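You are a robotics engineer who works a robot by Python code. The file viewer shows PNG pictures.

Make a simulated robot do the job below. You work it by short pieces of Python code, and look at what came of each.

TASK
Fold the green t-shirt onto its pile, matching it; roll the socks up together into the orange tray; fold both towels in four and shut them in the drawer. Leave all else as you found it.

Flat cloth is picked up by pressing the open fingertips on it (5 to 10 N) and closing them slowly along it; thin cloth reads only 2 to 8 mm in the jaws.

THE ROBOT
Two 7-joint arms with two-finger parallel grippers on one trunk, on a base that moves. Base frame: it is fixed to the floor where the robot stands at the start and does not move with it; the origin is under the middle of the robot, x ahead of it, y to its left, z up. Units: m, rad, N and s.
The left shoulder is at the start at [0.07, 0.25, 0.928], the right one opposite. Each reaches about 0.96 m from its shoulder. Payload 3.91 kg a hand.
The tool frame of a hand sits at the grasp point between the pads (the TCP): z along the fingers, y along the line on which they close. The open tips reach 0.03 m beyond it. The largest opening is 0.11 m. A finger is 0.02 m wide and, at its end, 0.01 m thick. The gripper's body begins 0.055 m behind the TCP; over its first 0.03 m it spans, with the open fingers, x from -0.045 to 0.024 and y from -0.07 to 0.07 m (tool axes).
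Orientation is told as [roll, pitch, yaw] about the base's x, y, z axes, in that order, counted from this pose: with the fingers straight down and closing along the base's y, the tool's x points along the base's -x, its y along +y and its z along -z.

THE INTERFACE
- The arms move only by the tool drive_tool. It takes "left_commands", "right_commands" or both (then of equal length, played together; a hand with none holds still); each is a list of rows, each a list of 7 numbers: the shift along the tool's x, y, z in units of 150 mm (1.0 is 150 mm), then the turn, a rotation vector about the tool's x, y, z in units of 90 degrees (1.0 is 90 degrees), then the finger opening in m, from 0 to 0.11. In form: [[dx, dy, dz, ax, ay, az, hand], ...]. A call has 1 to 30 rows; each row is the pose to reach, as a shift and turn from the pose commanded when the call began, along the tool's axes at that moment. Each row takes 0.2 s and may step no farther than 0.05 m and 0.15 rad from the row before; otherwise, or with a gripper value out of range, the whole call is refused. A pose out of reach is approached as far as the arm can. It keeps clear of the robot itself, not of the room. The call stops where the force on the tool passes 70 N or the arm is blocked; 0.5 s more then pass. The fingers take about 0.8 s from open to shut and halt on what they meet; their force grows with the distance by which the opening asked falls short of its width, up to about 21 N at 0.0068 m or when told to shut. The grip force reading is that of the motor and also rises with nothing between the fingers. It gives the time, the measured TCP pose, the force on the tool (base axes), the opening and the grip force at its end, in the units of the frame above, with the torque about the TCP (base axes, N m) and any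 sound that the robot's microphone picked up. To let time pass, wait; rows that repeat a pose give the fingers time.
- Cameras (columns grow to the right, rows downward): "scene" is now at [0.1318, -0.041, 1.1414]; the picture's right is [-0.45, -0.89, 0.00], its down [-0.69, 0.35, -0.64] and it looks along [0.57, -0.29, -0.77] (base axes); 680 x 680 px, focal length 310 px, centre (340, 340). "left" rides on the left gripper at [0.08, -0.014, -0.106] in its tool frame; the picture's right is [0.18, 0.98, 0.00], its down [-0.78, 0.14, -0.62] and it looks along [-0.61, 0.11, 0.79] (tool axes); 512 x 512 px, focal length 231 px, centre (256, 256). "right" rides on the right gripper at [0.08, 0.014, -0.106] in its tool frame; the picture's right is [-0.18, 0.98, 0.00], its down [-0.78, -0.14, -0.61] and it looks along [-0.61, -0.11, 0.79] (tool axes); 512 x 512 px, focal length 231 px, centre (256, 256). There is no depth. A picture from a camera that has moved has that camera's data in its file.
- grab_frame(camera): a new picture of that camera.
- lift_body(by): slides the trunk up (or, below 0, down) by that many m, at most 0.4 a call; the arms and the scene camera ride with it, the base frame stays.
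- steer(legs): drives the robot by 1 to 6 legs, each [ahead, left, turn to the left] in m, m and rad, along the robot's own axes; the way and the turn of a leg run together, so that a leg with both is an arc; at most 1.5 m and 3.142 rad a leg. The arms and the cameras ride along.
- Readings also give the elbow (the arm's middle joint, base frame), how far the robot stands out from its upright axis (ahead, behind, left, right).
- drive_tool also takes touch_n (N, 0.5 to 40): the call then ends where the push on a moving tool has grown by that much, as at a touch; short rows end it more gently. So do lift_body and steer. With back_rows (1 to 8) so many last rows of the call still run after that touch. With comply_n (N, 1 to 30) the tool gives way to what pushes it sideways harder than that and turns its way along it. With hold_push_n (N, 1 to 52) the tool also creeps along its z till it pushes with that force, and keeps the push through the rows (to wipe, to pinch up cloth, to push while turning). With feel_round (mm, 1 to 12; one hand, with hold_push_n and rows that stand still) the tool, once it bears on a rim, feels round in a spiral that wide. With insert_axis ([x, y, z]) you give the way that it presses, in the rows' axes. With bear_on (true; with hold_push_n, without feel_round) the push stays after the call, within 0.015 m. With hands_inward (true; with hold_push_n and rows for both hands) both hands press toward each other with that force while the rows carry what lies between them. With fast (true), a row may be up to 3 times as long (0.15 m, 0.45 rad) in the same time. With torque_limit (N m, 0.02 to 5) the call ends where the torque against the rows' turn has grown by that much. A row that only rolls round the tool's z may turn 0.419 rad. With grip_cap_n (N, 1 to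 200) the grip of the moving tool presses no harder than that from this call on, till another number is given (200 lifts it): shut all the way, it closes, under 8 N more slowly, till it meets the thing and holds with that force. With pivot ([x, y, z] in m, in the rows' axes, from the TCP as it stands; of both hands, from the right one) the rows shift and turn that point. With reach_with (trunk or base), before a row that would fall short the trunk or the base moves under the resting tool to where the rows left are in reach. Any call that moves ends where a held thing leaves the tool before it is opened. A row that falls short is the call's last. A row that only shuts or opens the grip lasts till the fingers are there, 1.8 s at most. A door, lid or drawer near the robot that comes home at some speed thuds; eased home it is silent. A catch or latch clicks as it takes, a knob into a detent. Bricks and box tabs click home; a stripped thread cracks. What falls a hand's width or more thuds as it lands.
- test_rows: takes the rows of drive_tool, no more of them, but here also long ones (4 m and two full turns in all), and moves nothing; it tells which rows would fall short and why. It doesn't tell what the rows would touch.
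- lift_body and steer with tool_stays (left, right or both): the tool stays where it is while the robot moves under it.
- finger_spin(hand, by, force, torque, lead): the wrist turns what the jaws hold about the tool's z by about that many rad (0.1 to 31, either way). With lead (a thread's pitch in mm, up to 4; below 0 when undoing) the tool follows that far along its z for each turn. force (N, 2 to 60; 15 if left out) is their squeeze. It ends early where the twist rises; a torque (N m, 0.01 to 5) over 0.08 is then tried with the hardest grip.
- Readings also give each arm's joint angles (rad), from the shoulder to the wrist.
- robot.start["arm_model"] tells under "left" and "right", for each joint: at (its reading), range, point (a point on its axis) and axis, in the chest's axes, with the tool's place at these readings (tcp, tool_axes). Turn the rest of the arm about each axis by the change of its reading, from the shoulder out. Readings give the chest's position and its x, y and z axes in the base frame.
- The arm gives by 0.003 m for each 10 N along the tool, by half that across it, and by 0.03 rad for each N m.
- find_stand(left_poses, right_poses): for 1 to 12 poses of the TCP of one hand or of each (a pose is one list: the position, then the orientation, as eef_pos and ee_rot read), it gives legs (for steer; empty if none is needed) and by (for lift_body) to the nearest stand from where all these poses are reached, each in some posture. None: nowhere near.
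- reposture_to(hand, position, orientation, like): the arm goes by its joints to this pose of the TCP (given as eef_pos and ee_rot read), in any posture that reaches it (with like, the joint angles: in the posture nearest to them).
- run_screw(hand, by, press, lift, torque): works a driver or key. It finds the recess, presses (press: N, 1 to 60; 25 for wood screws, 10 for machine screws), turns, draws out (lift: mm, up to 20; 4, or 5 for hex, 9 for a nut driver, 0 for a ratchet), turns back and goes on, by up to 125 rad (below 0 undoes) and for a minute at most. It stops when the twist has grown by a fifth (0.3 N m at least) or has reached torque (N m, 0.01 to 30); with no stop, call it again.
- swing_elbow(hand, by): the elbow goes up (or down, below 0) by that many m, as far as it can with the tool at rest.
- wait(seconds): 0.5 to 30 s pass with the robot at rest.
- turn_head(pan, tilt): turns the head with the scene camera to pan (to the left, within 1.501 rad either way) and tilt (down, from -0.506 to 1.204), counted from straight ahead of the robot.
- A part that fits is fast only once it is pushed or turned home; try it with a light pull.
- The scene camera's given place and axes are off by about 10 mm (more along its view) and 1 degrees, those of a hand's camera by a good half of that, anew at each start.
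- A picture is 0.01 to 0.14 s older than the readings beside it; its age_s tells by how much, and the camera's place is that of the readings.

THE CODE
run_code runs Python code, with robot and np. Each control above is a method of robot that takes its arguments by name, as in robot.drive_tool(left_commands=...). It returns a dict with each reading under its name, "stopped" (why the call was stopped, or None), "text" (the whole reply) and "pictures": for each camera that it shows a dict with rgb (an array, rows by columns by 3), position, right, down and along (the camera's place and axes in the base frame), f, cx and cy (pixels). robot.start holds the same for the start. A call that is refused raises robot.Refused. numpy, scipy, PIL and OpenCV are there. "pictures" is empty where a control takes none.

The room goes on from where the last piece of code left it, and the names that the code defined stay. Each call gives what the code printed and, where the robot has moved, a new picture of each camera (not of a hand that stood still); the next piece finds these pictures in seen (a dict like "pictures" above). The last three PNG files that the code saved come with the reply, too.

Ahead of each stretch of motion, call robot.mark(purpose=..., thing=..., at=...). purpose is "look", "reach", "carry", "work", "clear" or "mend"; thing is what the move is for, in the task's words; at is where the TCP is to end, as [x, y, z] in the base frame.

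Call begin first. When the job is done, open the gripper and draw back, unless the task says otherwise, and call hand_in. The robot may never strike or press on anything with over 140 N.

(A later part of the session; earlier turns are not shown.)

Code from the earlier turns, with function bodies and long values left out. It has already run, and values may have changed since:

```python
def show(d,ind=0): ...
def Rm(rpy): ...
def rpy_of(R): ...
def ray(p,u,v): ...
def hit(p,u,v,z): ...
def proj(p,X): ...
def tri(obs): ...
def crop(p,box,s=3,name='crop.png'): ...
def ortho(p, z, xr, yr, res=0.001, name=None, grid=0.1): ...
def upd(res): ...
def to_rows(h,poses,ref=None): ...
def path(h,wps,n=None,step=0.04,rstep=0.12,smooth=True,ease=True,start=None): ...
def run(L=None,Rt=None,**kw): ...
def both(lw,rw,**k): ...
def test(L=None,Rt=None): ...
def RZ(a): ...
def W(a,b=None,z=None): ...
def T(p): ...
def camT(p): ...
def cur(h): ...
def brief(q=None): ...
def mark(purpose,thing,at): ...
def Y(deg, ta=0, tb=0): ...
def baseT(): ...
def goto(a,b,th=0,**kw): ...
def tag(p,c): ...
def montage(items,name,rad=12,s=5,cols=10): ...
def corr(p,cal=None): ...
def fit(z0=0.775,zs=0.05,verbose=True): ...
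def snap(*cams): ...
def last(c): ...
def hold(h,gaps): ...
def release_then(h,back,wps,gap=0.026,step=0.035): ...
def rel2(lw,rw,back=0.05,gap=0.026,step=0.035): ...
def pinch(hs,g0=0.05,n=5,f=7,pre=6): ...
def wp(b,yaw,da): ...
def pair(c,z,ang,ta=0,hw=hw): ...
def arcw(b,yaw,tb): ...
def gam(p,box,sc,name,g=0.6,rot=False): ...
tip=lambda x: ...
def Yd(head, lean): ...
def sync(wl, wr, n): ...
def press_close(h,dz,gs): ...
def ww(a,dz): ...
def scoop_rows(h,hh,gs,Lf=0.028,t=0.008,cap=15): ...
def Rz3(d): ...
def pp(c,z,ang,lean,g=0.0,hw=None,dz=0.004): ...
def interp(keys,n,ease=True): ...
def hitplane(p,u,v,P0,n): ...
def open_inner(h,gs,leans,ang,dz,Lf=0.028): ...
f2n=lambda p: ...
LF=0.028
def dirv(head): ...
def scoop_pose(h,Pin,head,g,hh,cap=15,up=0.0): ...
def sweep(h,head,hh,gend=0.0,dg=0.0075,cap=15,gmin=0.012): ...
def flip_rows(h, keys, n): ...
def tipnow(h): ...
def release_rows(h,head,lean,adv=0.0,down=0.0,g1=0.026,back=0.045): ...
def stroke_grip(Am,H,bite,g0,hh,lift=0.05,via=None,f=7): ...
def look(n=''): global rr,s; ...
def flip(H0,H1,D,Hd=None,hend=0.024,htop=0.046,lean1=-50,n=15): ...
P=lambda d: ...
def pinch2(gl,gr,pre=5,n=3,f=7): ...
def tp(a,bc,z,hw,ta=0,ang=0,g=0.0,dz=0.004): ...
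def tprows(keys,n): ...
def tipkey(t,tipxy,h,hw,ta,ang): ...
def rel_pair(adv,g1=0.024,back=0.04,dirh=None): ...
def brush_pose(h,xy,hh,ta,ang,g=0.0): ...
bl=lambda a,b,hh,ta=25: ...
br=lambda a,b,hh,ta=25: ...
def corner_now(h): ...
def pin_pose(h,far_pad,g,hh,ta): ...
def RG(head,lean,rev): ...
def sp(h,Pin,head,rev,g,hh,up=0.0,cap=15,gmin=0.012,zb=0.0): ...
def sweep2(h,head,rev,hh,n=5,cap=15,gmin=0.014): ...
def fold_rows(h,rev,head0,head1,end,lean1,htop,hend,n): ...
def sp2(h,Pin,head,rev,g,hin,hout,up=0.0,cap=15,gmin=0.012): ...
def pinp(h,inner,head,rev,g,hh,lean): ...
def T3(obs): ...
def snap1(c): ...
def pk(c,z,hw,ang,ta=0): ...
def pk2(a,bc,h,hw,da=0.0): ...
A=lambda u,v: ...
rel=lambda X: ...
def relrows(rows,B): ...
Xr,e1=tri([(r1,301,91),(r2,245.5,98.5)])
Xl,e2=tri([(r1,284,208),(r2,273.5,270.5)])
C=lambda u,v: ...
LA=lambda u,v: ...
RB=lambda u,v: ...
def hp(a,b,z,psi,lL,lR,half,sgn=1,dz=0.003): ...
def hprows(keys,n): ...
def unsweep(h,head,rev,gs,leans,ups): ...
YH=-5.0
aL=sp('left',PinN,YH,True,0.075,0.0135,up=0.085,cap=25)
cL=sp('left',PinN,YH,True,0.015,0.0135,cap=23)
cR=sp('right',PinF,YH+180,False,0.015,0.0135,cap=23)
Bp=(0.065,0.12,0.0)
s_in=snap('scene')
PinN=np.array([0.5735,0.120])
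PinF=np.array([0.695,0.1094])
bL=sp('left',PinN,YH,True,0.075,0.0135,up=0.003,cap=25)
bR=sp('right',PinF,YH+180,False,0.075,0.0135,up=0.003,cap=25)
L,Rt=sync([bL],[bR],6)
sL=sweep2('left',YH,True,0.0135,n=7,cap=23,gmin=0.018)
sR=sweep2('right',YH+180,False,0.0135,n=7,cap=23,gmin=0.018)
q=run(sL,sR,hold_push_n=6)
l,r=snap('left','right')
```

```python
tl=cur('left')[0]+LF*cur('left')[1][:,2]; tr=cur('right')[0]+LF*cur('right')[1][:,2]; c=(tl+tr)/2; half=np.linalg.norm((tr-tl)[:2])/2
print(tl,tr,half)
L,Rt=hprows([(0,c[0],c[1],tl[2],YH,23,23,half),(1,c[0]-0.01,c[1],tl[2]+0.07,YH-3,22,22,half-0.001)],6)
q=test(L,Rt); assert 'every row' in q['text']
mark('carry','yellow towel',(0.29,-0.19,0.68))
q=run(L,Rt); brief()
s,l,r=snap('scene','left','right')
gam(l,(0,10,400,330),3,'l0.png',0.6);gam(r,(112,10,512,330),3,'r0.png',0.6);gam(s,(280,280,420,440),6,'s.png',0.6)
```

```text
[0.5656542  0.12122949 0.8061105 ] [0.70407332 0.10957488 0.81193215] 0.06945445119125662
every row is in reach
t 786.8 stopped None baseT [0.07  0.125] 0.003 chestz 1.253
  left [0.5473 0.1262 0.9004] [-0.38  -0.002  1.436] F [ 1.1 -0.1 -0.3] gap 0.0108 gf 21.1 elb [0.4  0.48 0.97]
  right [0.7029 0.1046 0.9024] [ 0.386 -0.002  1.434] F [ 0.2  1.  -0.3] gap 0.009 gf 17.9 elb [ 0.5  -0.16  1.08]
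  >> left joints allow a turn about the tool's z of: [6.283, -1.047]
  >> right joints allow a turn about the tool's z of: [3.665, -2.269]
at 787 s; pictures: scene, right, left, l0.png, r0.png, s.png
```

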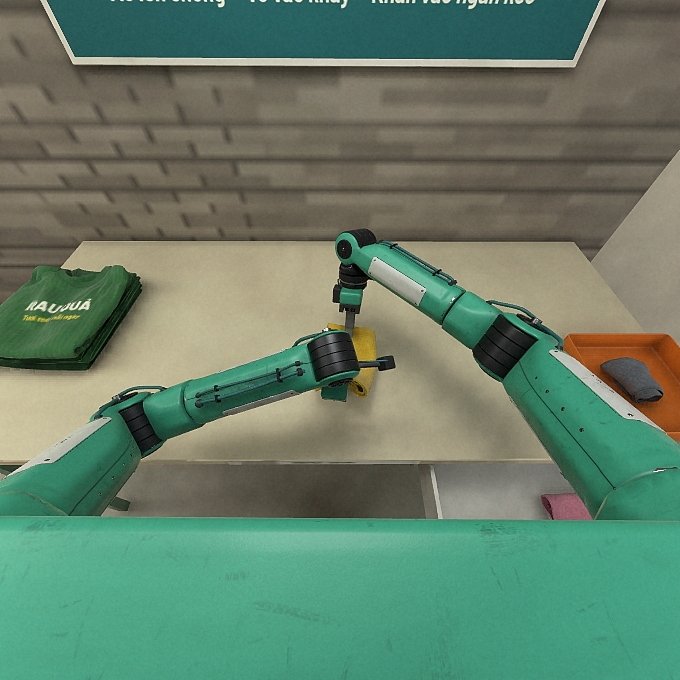

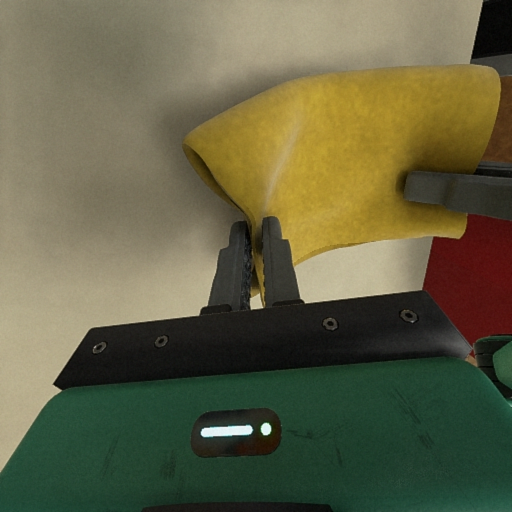

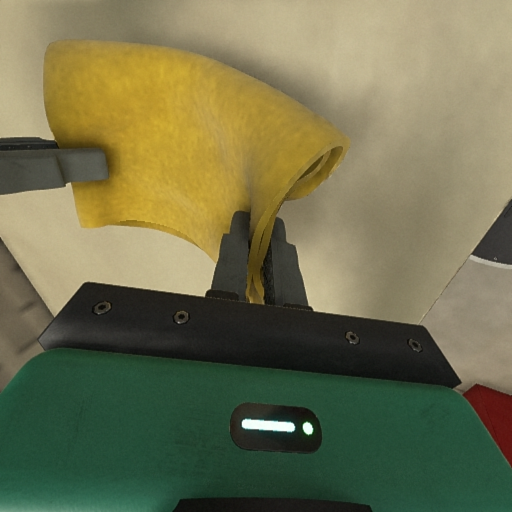

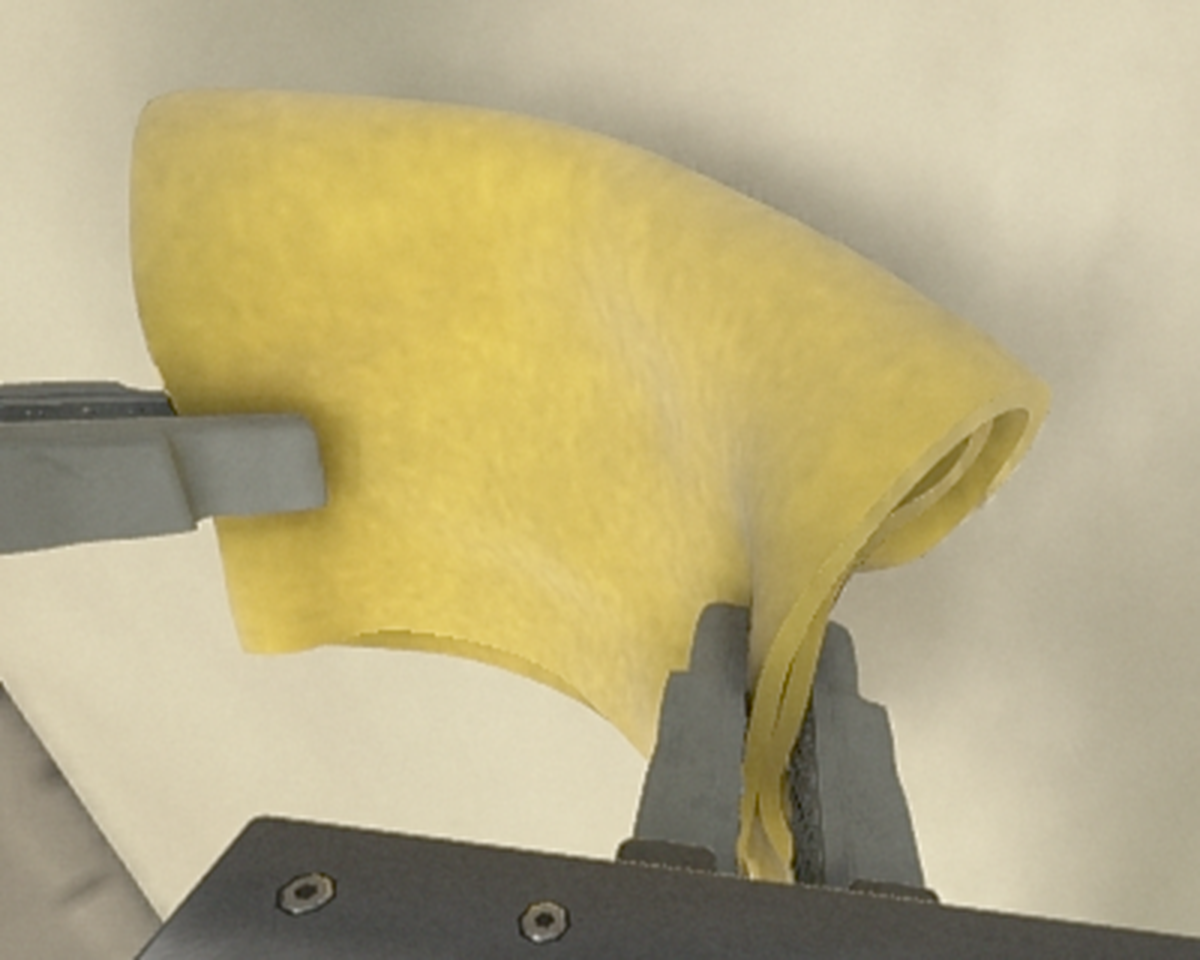

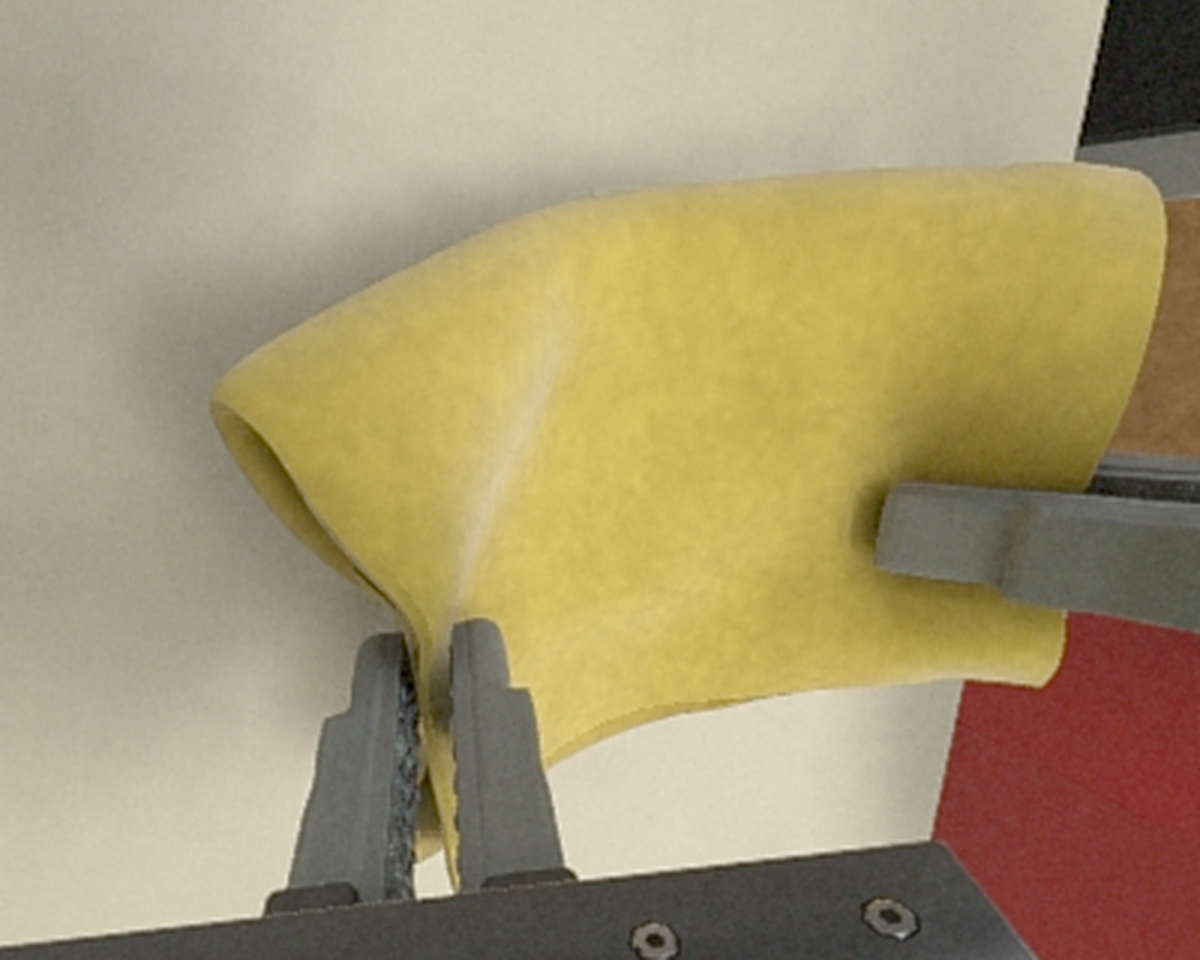

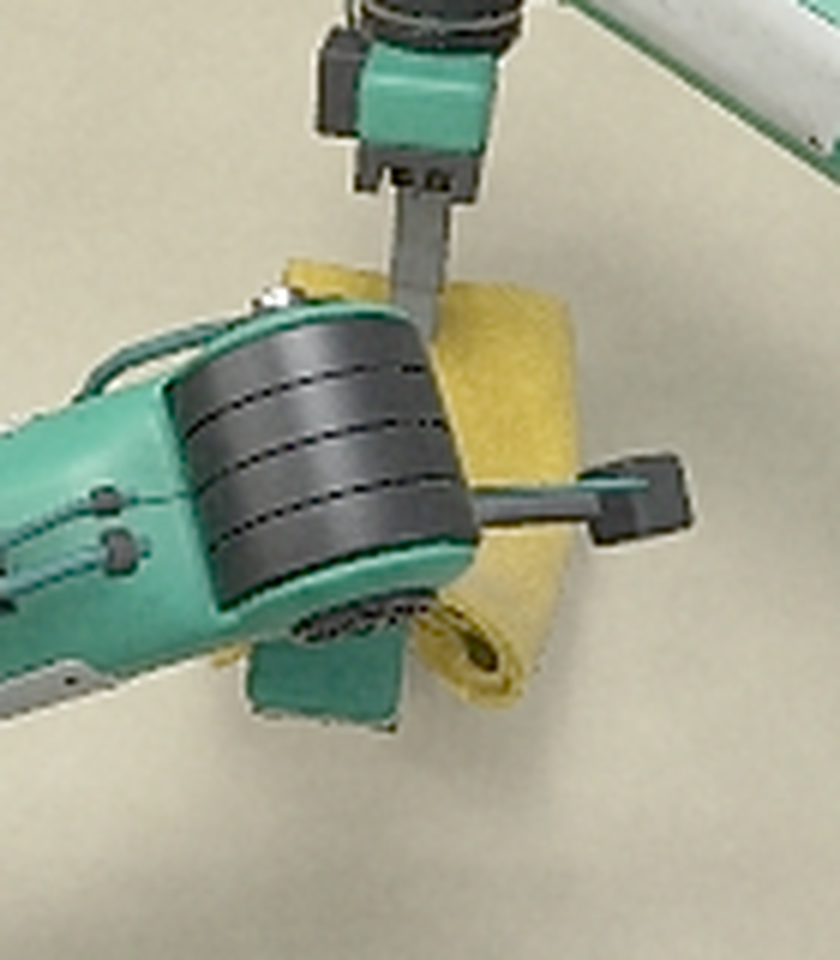

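```python
half2=half-0.001
k0=(c[0]-0.01,c[1],tl[2]+0.07,YH-3,22,22,half2)
L,Rt=hprows([(0,*k0),(0.35,0.585,0.105,0.895,-33,20,23,half2),(1,0.495,0.075,0.90,-90,14,24,half2)],16)
Bd=(-0.125,-0.20,0)
dn=[hp(0.29,-0.25,z,-90,2,25,half2) for z in (0.85,0.75,0.648)]
q=test(L+relrows([x[0] for x in dn],Bd),Rt+relrows([x[1] for x in dn],Bd)); assert 'every row' in q['text']
q=run(L,Rt); brief()
assert not q['stopped']
s=snap('scene');gam(s,(250,330,480,500),4,'s.png',0.6)
```

```text
every row is in reach
t 791.5 stopped None baseT [0.07  0.125] 0.003 chestz 1.2524
  left [0.4952 0.1516 0.9272] [-0.25  -0.002 -0.003] F [ 1.2 -0.5 -0.3] gap 0.0104 gf 19.9 elb [0.43 0.56 1.05]
  right [ 0.4947 -0.0051  0.9272] [ 0.419 -0.005  0.001] F [-0.5  2.1 -0.2] gap 0.0086 gf 17.6 elb [ 0.31 -0.4   1.02]
  >> left joints allow a turn about the tool's z of: [4.712, -1.92]
  >> right joints allow a turn about the tool's z of: [2.269, -4.189]
at 792 s; pictures: scene, right, left, s.png
```

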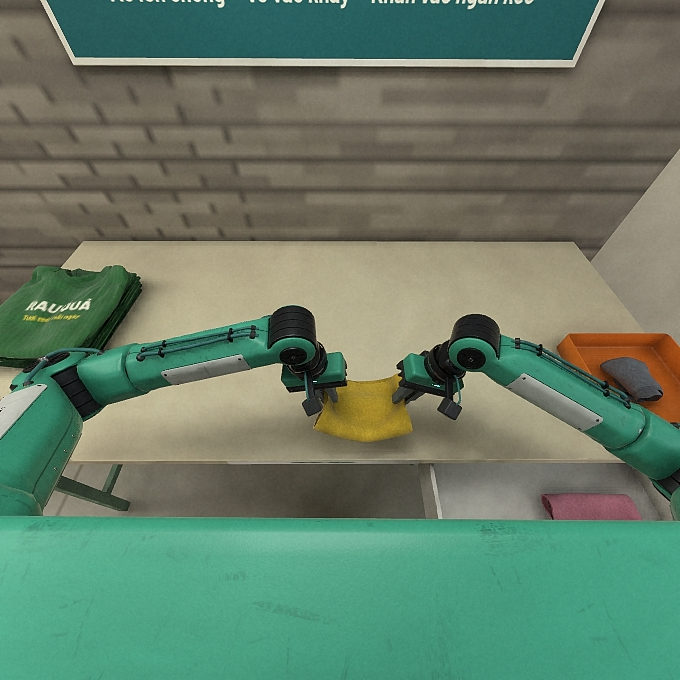

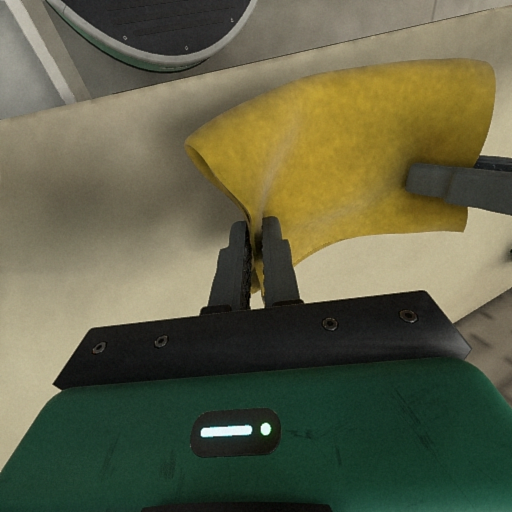

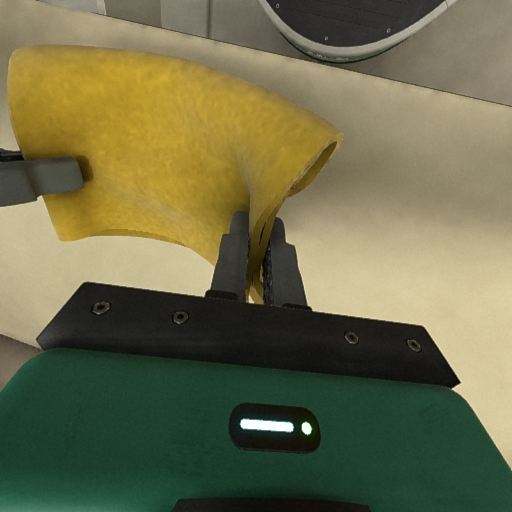

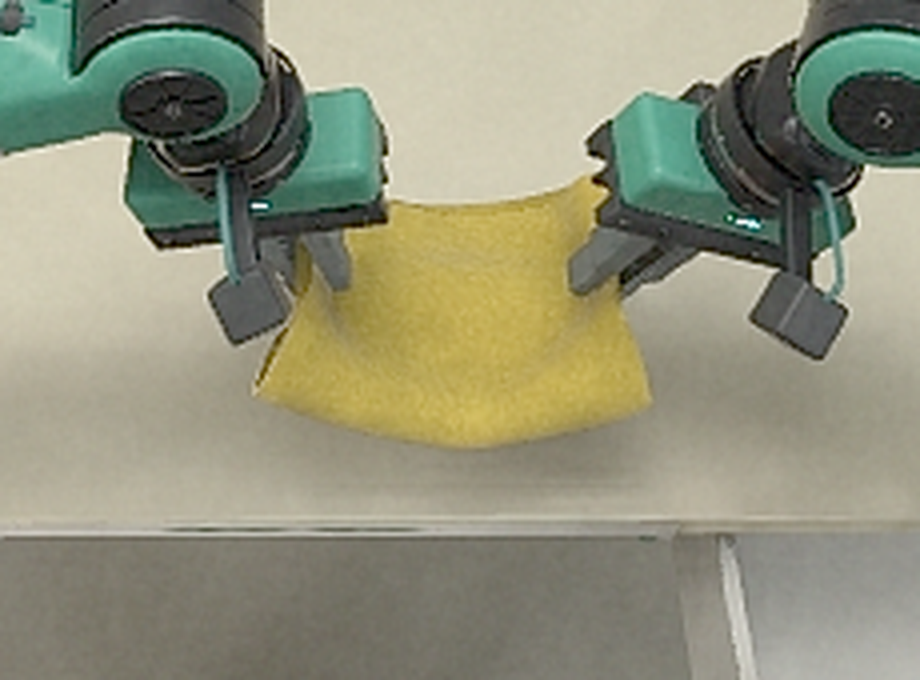

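```python
q=goto(*Bd); brief()
tl=cur('left')[0]+LF*cur('left')[1][:,2]; tr=cur('right')[0]+LF*cur('right')[1][:,2]; c=(tl+tr)/2
psi=np.degrees(np.arctan2((tr-tl)[1],(tr-tl)[0])); print(c,psi)
L,Rt=hprows([(0,c[0],c[1],tl[2],psi,14,24,half2),(0.35,0.291,-0.251,0.83,-90.5,9,25,half2),(1,0.289,-0.251,0.705,-90.5,3,25,half2)],10)
q=test(L,Rt); assert 'every row' in q['text']
q=run(L,Rt); brief()
s,l,r=snap('scene','left','right')
gam(s,(240,370,580,520),3,'a.png',0.6)
```

```text
t 794.2 stopped None baseT [-0.128 -0.203] -0.008 chestz 1.2522
  left [ 0.2994 -0.177   0.9264] [-0.251 -0.002 -0.008] F [ 1.1 -0.5  0.2] gap 0.0104 gf 20.7 elb [0.24 0.23 1.05]
  right [ 0.2981 -0.3338  0.9266] [ 0.417 -0.003 -0.002] F [-0.3  1.7 -0.2] gap 0.0086 gf 17.1 elb [ 0.11 -0.73  1.02]
[ 0.29878256 -0.25319569  0.90013847] -90.47463671900405
every row is in reach
t 797.6 stopped None baseT [-0.128 -0.203] -0.008 chestz 1.2527
  left [ 0.2891 -0.1826  0.734 ] [-0.056  0.002 -0.009] F [ 1.2 -0.8 -0.2] gap 0.0104 gf 20.2 elb [0.21 0.19 0.98]
  right [ 0.2885 -0.3322  0.734 ] [ 0.438 -0.002 -0.011] F [-0.2  1.9  0.3] gap 0.0086 gf 17.4 elb [ 0.06 -0.7   0.96]
  >> left joints allow a turn about the tool's z of: [4.887, -2.443]
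  >> right joints allow a turn about the tool's z of: [2.967, -4.887]
at 798 s; pictures: scene, right, left, a.png
```

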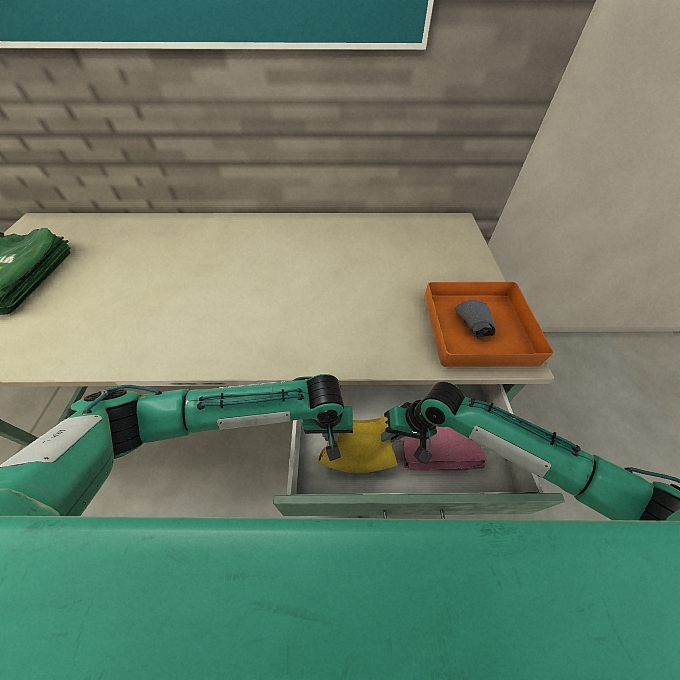

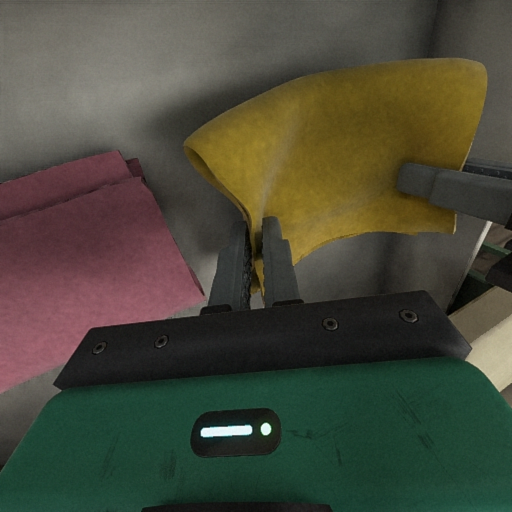

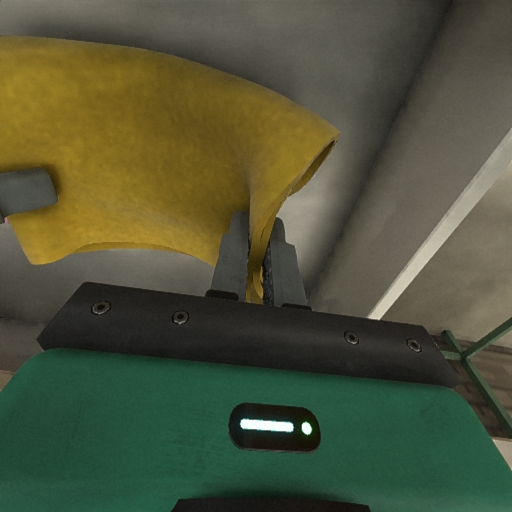

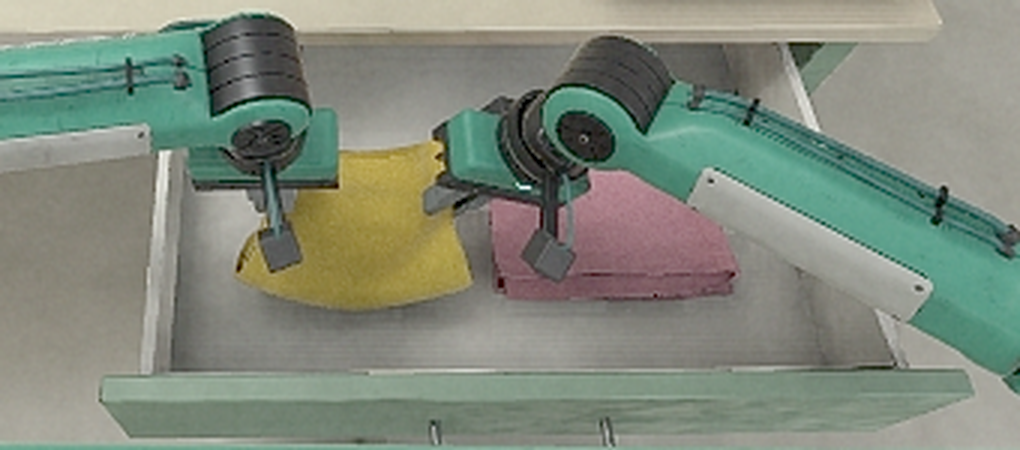

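```python
print('wall',hit(l,505,142,0.73).round(3),hit(l,372,313,0.73).round(3),'pink',hit(r,140,178,0.65).round(3),hit(r,203,295,0.652).round(3))
L,Rt=hprows([(0,0.289,-0.251,0.705,-90.5,3,25,half2),(1,0.286,-0.251,0.658,-90.5,1,24,half2)],4)
q=run(L,Rt); brief()
L,Rt=hprows([(0,0.286,-0.251,0.658,-90.5,1,24,half2),(1,0.284,-0.251,0.642,-90.5,1,24,half2)],4)
q=run(L,Rt,touch_n=3); brief()
for h in('left','right'):
    p,R,g=cur(h);print(p+LF*R[:,2])
gsL=(0.02,0.032,0.045,0.054,0.056); gsR=(0.018,0.028,0.038,0.044,0.045)
L=unsweep('left',-90.5,True,gsL,(1,0,-1,-2,-2),(0,0,0.001,0.002,0.002)); Rt=unsweep('right',89.5,False,gsR,(19,14,9,7,7),(0,0,0,0,0))
q=test(L,Rt); assert 'every row' in q['text']
print(L[-1][0],Rt[-1][0])
mark('clear','yellow towel',(0.29,-0.16,0.88))
q=run(L,Rt); brief()
s,l,r=snap('scene','left','right')
gam(l,(0,30,400,330),3,'l0.png',0.5);gam(r,(112,30,512,330),3,'r0.png',0.5)
```

```text
wall [ 0.214 -0.088  0.73 ] [ 0.328 -0.089  0.73 ] pink [ 0.245 -0.378  0.65 ] [ 0.366 -0.374  0.652]
t 798.9 stopped None baseT [-0.128 -0.203] -0.008 chestz 1.2519
  left [ 0.2867 -0.1826  0.6861] [-0.012  0.    -0.007] F [1.  0.4 0.4] gap 0.0101 gf 20.0 elb [0.2  0.17 0.97]
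  right [ 0.2848 -0.3309  0.687 ] [ 0.424 -0.002 -0.006] F [0.1 0.9 1.3] gap 0.0086 gf 17.0 elb [ 0.05 -0.69  0.95]
  >> left joints allow a turn about the tool's z of: [4.887, -2.443]
  >> right joints allow a turn about the tool's z of: [2.967, -5.061]
t 800.1 stopped stopped in row 3 (right hand): the force on the tool changed by as much as was asked; the commanded pose now lies on the row's line, as far along as the tool got baseT [-0.128 -0.203] -0.008 chestz 1.2519
  left [ 0.2865 -0.1823  0.6805] [-0.012  0.    -0.007] F [1.1 0.4 1.8] gap 0.0101 gf 20.5 elb [0.2  0.17 0.97]
  right [ 0.2852 -0.3309  0.6824] [ 0.415  0.    -0.013] F [-0.3  0.7  3. ] gap 0.009 gf 17.1 elb [ 0.05 -0.69  0.95]
  >> left joints allow a turn about the tool's z of: [4.887, -2.443]
  >> right joints allow a turn about the tool's z of: [2.967, -5.061]
  >> stopped in row 3 (right hand): the force on the tool changed by as much as was asked; the commanded pose now lies on the row's line, as far along as the tool got
[ 0.2864628  -0.18262303  0.65250202]
[ 0.28536395 -0.31963489  0.65677674]
every row is in reach
[ 0.28666312 -0.16066782  0.68352274] [ 0.28519282 -0.34126087  0.68364033]
t 801.8 stopped None baseT [-0.128 -0.203] -0.008 chestz 1.2519
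  left [ 0.2863 -0.1596  0.6836] [ 0.026 -0.002 -0.013] F [ 1.4 -0.7  0.8] gap 0.0572 gf 0.0 elb [0.2  0.18 0.97]
  right [ 0.2854 -0.3406  0.6833] [ 0.124  0.002 -0.004] F [-0.4  1.4  1.6] gap 0.0436 gf 0.6 elb [ 0.08 -0.67  0.94]
  >> left joints allow a turn about the tool's z of: [4.887, -2.618]
  >> right joints allow a turn about the tool's z of: [2.793, -4.887]
at 802 s; pictures: scene, right, left, l0.png, r0.png
```

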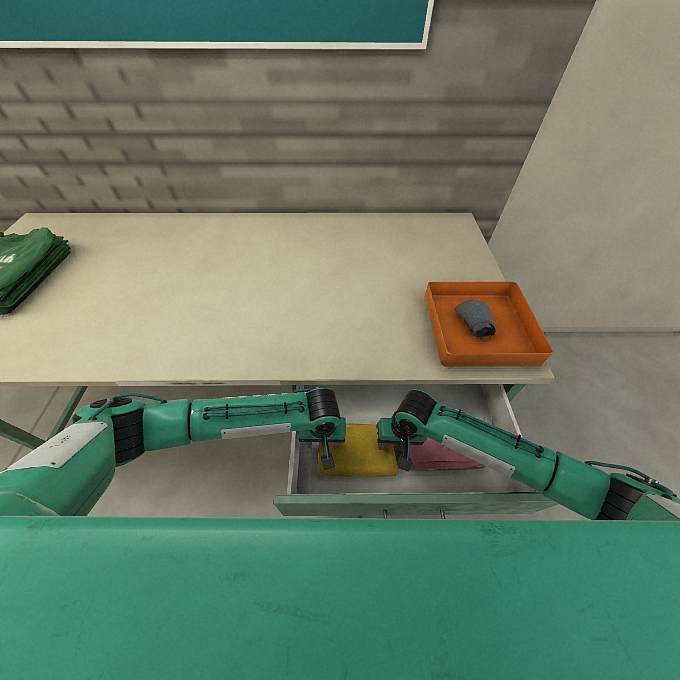

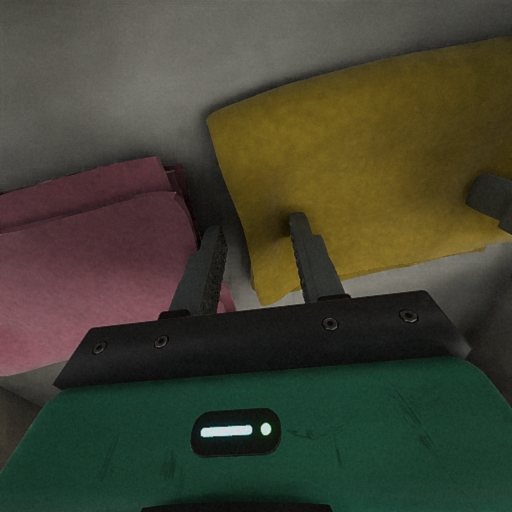

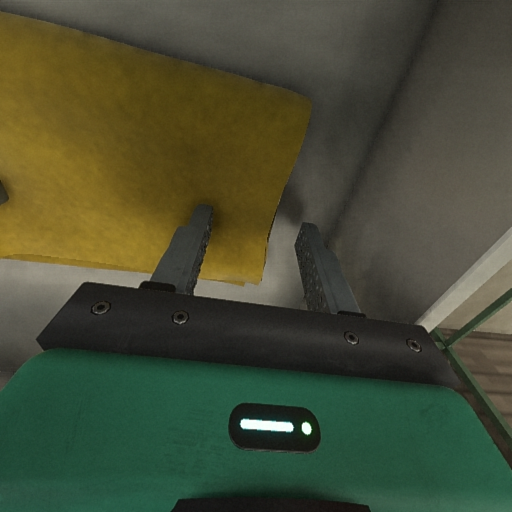

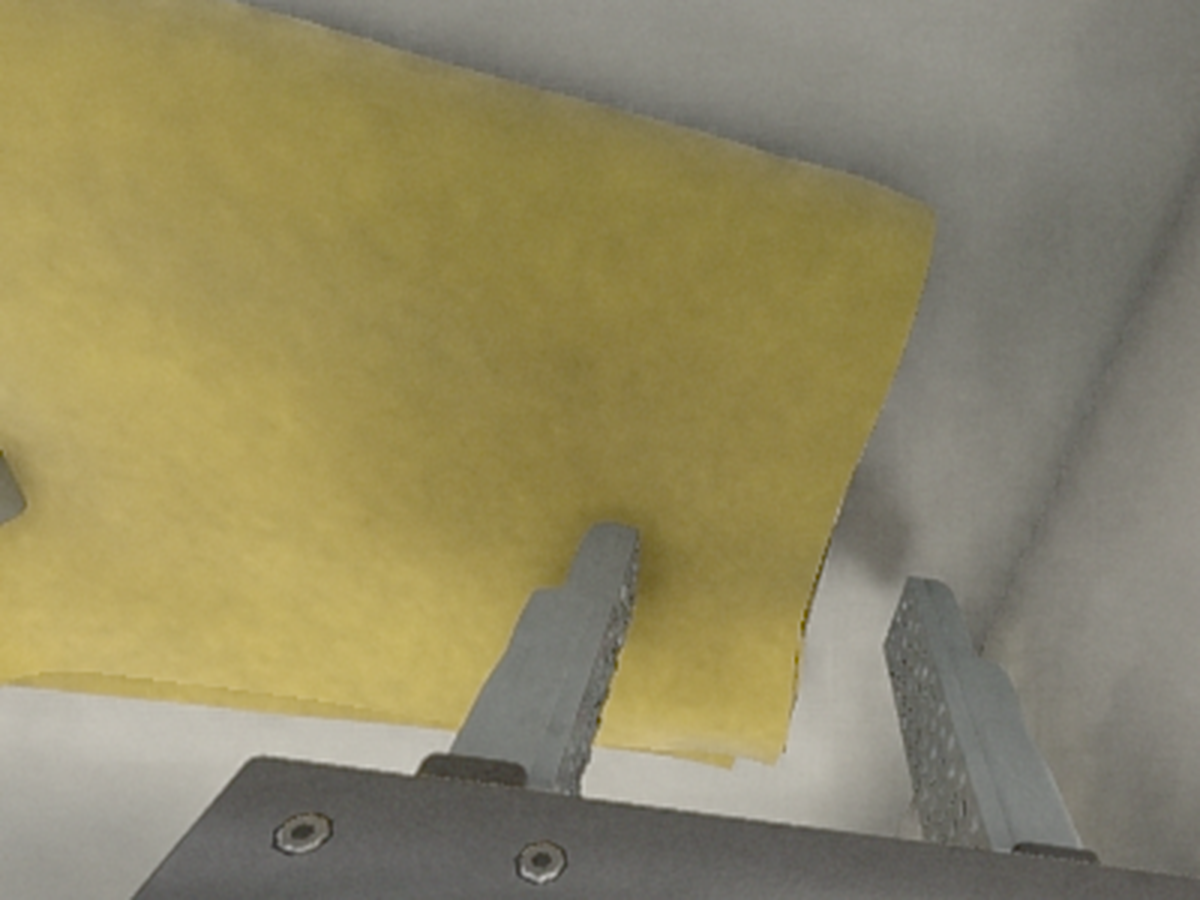

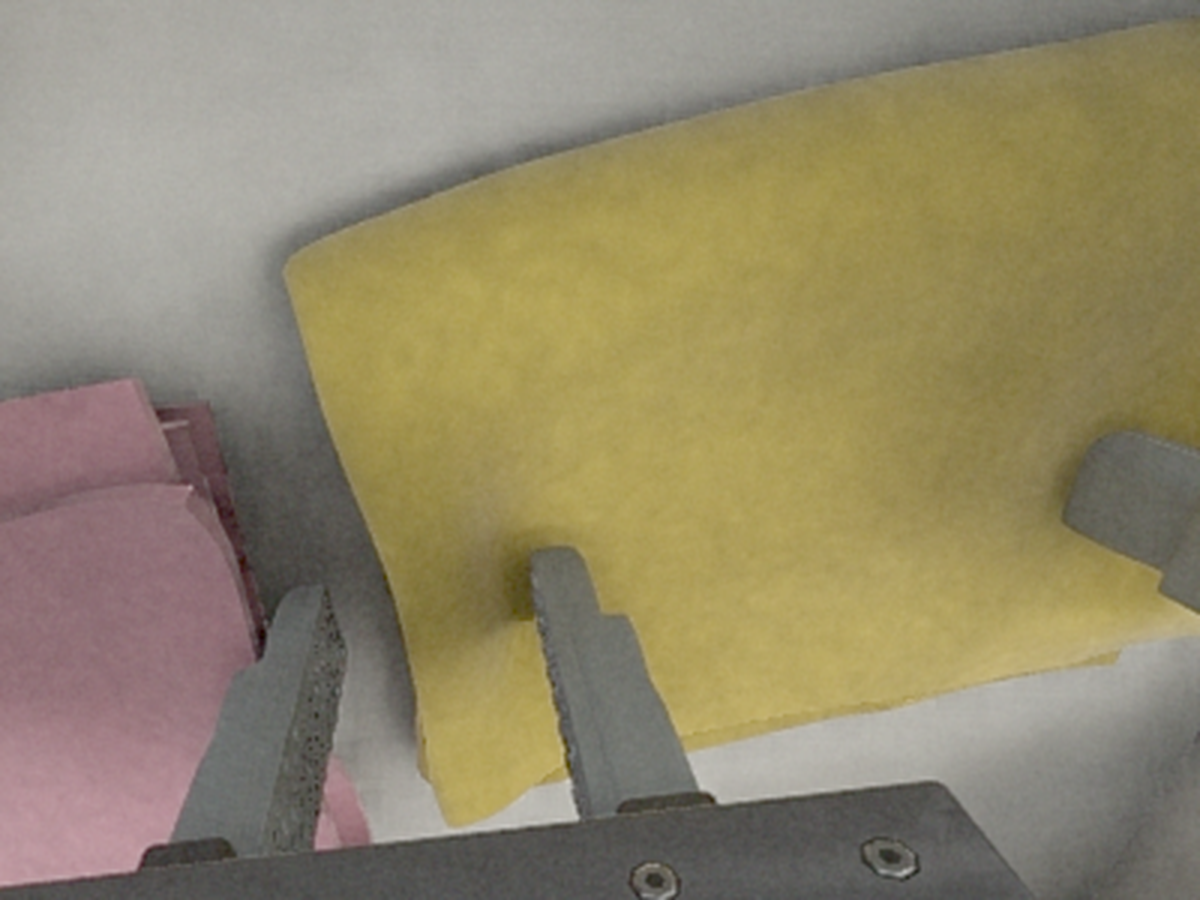

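```python
pl,Rl,_=cur('left');pr,Rr,_=cur('right')
wl=[(pl+[0,-0.003,0.05],Rl,0.057),(np.array([0.29,-0.14,0.86]),Y(0,0,0),0.06),(np.array([0.32,0.02,0.96]),Y(0,5,0),0.08)]
wr=[(pr+[0,0,0.05],Rr,0.044),(np.array([0.28,-0.355,0.82]),Y(0,8,3),0.04),(np.array([0.235,-0.367,0.865]),Y(0,32,0),0.03)]
L,Rt=sync(wl,wr,12)
RP=Y(0,66,0)
w2=[(np.array([0.10,-0.367,0.855]),Y(0,60,0),0.012),(np.array([0.06,-0.367,0.80]),RP,0.0),(np.array([0.075,-0.367,0.735]),RP,0.0)]
R2=path('right',w2,step=0.035,rstep=0.11,start=Rt[-1]); print(len(R2))
q=test(L+[L[-1]]*(len(R2)+2),Rt+R2+[(np.array([0.25,-0.367,0.735]),RP,0.0),(np.array([0.40,-0.367,0.735]),RP,0.0)])
q=test(L,Rt); assert 'every row' in q['text']
q=run(L,Rt); brief()
s,l,r=snap('scene','left','right')
ortho(s,0.65,(0.12,0.45),(-0.70,-0.05),0.0007,'o.png',0.05)
```

```text
10
every row is in reach
every row is in reach
t 805.5 stopped None baseT [-0.128 -0.203] -0.008 chestz 1.2517
  left [0.3194 0.019  0.9593] [ 0.005 -0.084  0.001] F [1.1 0.2 0.3] gap 0.081 gf 0.0 elb [0.16 0.36 1.13]
  right [ 0.2339 -0.3668  0.8642] [-0.002 -0.555 -0.001] F [-0.8  0.6  0.7] gap 0.0306 gf 0.1 elb [ 0.05 -0.73  0.98]
  >> left joints allow a turn about the tool's z of: [4.363, -1.92]
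  >> right joints allow a turn about the tool's z of: [2.967, -5.411]
at 806 s; pictures: scene, right, left, o.png
```

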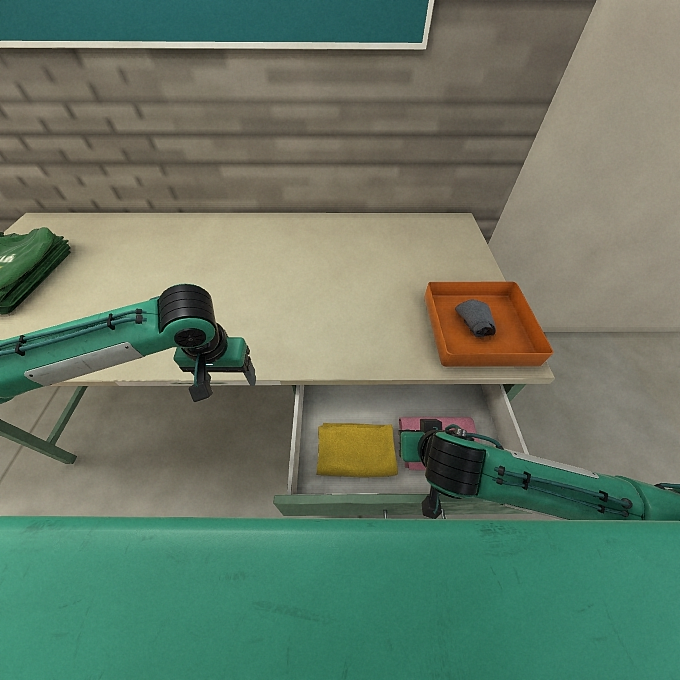

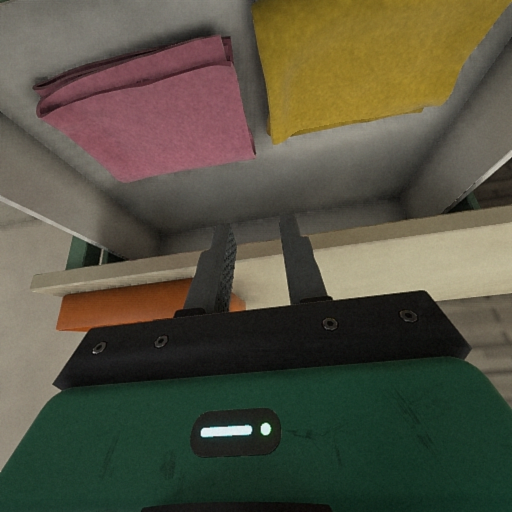

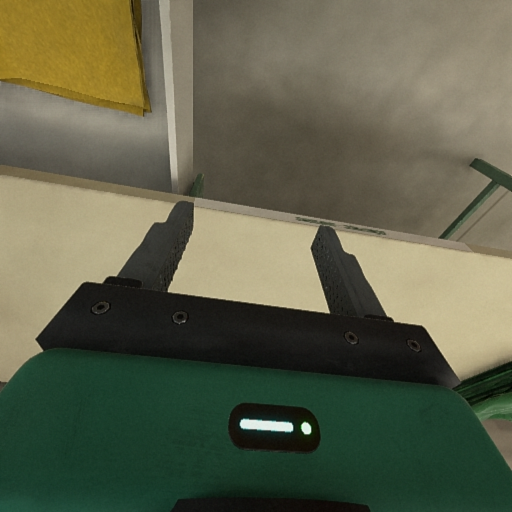

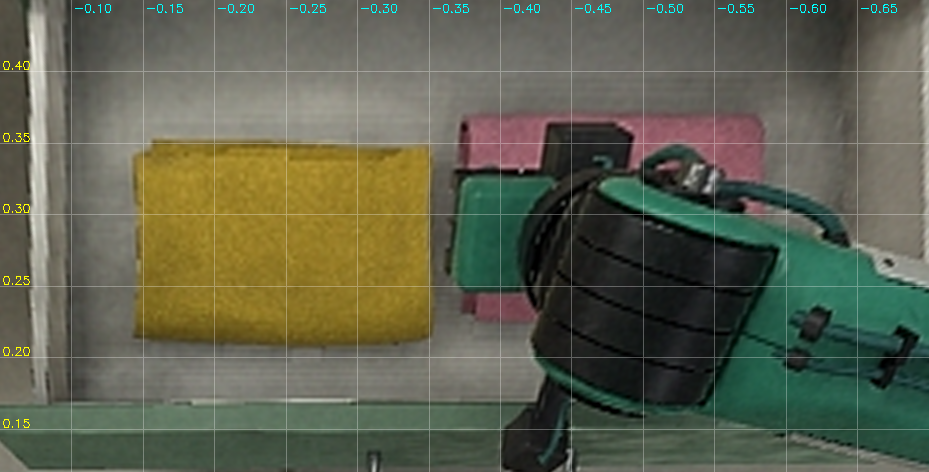

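```python
mark('reach','drawer',(0.085,-0.367,0.735))
R2=path('right',[(np.array([0.10,-0.367,0.855]),Y(0,60,0),0.012),(np.array([0.062,-0.367,0.80]),RP,0.0),(np.array([0.082,-0.367,0.737]),RP,0.0)],step=0.035,rstep=0.11)
q=test(None,R2); assert 'every row' in q['text']
q=run(None,R2); brief()
s,r=snap('scene','right')
ortho(s,0.65,(0.12,0.45),(-0.70,-0.05),0.0007,'o.png',0.05)
```

```text
every row is in reach
t 807.9 stopped None baseT [-0.128 -0.203] -0.008 chestz 1.2524
  left [0.3191 0.0192 0.9595] [ 0.005 -0.084  0.001] F [ 0.8 -0.2  0.1] gap 0.081 gf 0.0 elb [0.16 0.36 1.13]
  right [ 0.0823 -0.3679  0.7363] [-0.006 -1.155  0.005] F [-0.5  0.7  0.7] gap 0.0 gf 16.0 elb [-0.07 -0.71  0.95]
  >> right joints allow a turn about the tool's z of: [1.047, -5.061]
at 808 s; pictures: scene, right, o.png
```

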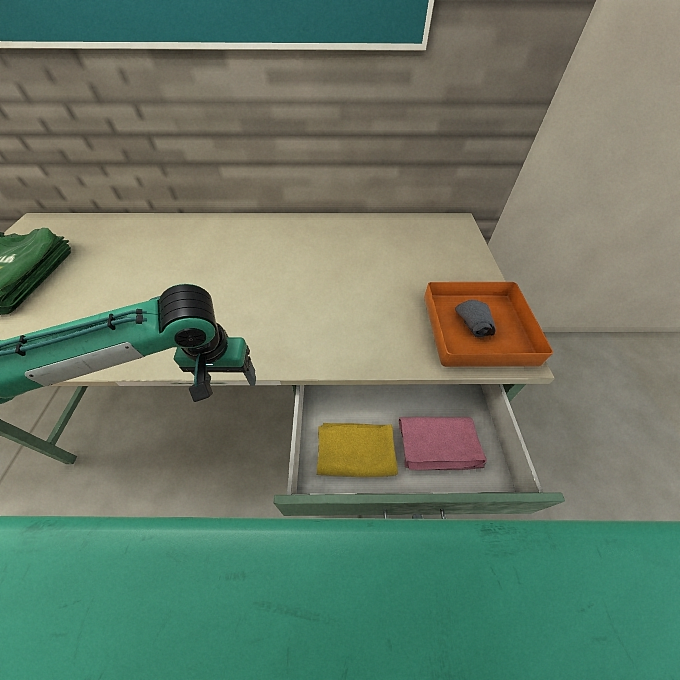

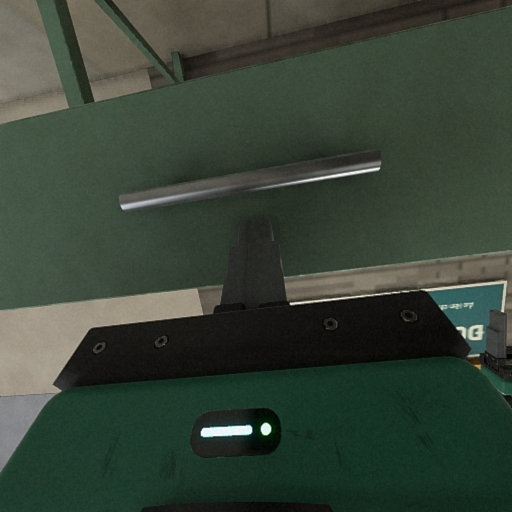

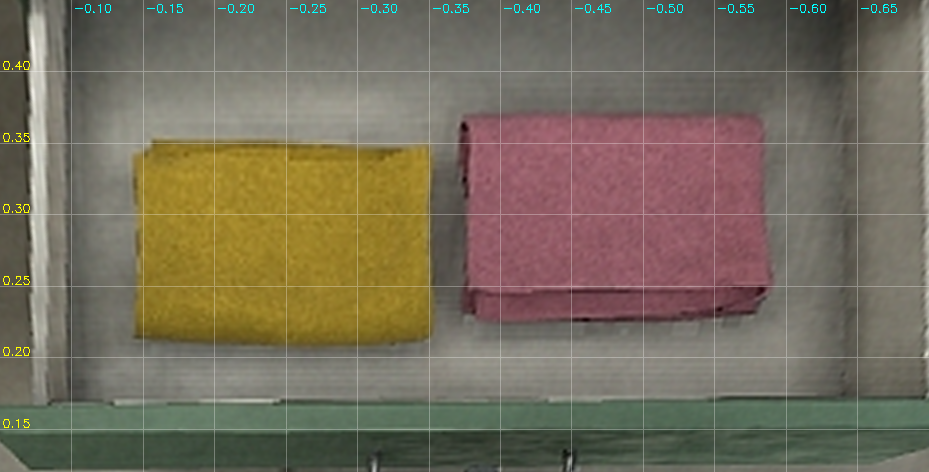

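```python
mark('work','drawer',(0.396,-0.365,0.736))
xs=0.0823+np.cumsum([0.008,0.008,0.010,0.014,0.018,0.022,0.024,0.024,0.024,0.024,0.024,0.022,0.018,0.014,0.010,0.007])
Rt=[(np.array([x,-0.3675+0.003*(x-0.08)/0.3,0.736]),RP,0.0) for x in xs]; print(xs[-1])
q=test(None,Rt); assert 'every row' in q['text']
q=run(None,Rt); brief()
if not q['stopped']:
    p,R,_=cur('right')
    Rt=[(np.array([x,-0.3645,0.736]),RP,0.0) for x in np.linspace(p[0],0.408,11)[1:]]
    q=run(None,Rt,touch_n=8); brief()
s,r=snap('scene','right')
gam(s,(240,340,580,470),3,'a.png',0.6)
```

```text
0.35329999999999995
every row is in reach
t 811.5 stopped None baseT [-0.128 -0.203] -0.008 chestz 1.2522
  left [0.3194 0.0192 0.9595] [ 0.005 -0.084  0.001] F [ 1.1 -0.  -0.2] gap 0.081 gf 0.0 elb [0.16 0.36 1.13]
  right [ 0.3537 -0.364   0.7362] [-0.009 -1.152  0.01 ] F [-4.1 -0.4  0.1] gap 0.0 gf 16.4 elb [ 0.06 -0.69  0.95]
  >> right joints allow a turn about the tool's z of: [2.793, -5.411]
t 814.1 stopped stopped in row 10 (right hand): the force on the tool changed by as much as was asked; the commanded pose now lies on the row's line, as far along as the tool got baseT [-0.128 -0.203] -0.008 chestz 1.2514
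  left [0.3194 0.0193 0.9595] [ 0.003 -0.084  0.001] F [ 1.  -0.1 -0.2] gap 0.081 gf 0.1 elb [0.16 0.36 1.13]
  right [ 0.395  -0.3638  0.7364] [ 0.011 -1.152 -0.008] F [-2.4  0.3  0.1] gap 0.0 gf 16.5 elb [ 0.08 -0.68  0.95]
  >> right joints allow a turn about the tool's z of: [2.793, -5.411]
  >> heard: thud
  >> stopped in row 10 (right hand): the force on the tool changed by as much as was asked; the commanded pose now lies on the row's line, as far along as the tool got
at 814 s; pictures: scene, right, a.png
```

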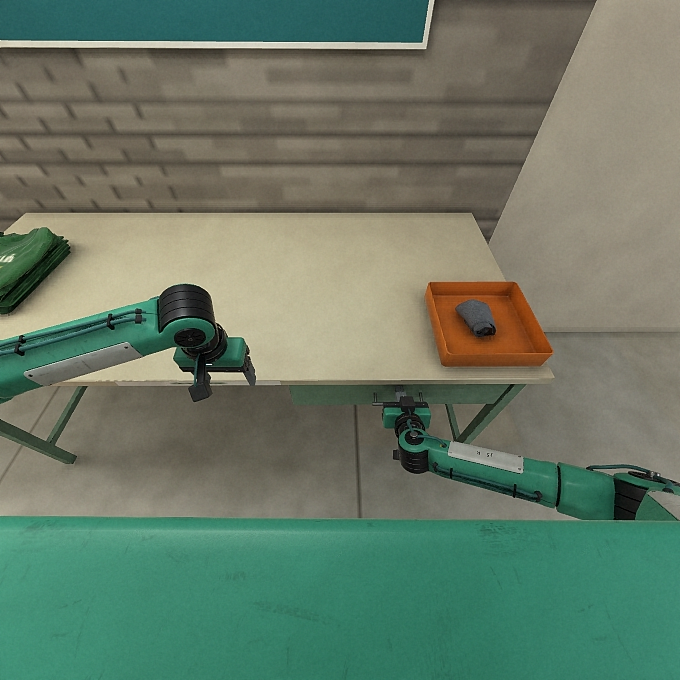

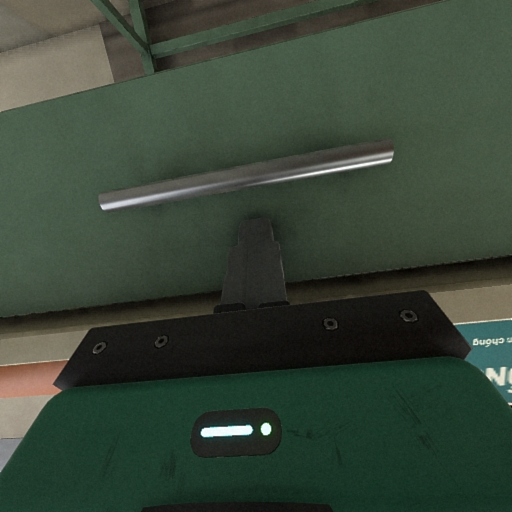

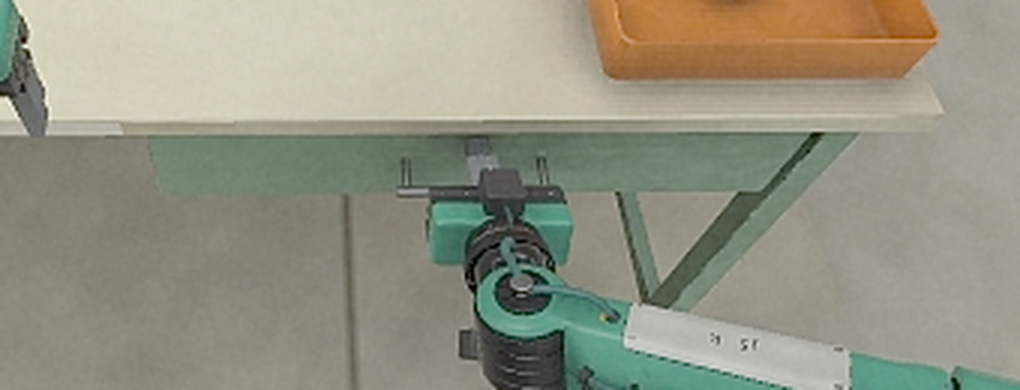

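```python
r_c=r
mark('clear','drawer',(0.27,-0.39,0.79))
Rt=path('right',[(np.array([0.345,-0.365,0.742]),RP,0.02),(np.array([0.27,-0.39,0.79]),Y(0,55,0),0.08)],n=7)
q=test(None,Rt); assert 'every row' in q['text']
q=run(None,Rt); brief()
s,r=snap('scene','right')
for nm,X in (('R',Xr),('L',Xl)):
    print(nm,'expected px',proj(r_c,X).round(1),proj(r,X).round(1),proj(s,X).round(1))
print(hit(r_c,101,202,0.694),hit(r_c,394,152,0.694))
print(hitplane(r_c,101,202,[0,-0.4429,0],[0,1,0]),hitplane(r_c,394,152,[0,-0.2931,0],[0,1,0]))
gam(s,(240,260,580,470),3,'a.png',0.6)
```

```text
every row is in reach
t 816.1 stopped None baseT [-0.128 -0.203] -0.008 chestz 1.2507
  left [0.3192 0.0192 0.9596] [ 0.005 -0.084  0.001] F [ 1.3 -0.2  0. ] gap 0.081 gf 0.1 elb [0.16 0.36 1.13]
  right [ 0.27   -0.3903  0.7895] [ 0.002 -0.963 -0.001] F [-0.4  0.6  0.7] gap 0.0803 gf 0.1 elb [ 0.03 -0.74  0.99]
  >> right joints allow a turn about the tool's z of: [2.967, -5.411]
R expected px [109.  205.9] [211.3 171.8] [425.3 403.2]
L expected px [394.5 160.7] [351.9 147.6] [372.1 403.8]
[ 0.35102176 -0.41533187  0.694     ] [ 0.36459593 -0.3049657   0.694     ]
[ 0.38739836 -0.4429      0.69001931] [ 0.38919897 -0.2931      0.69168333]
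at 816 s; pictures: scene, right, a.png
```

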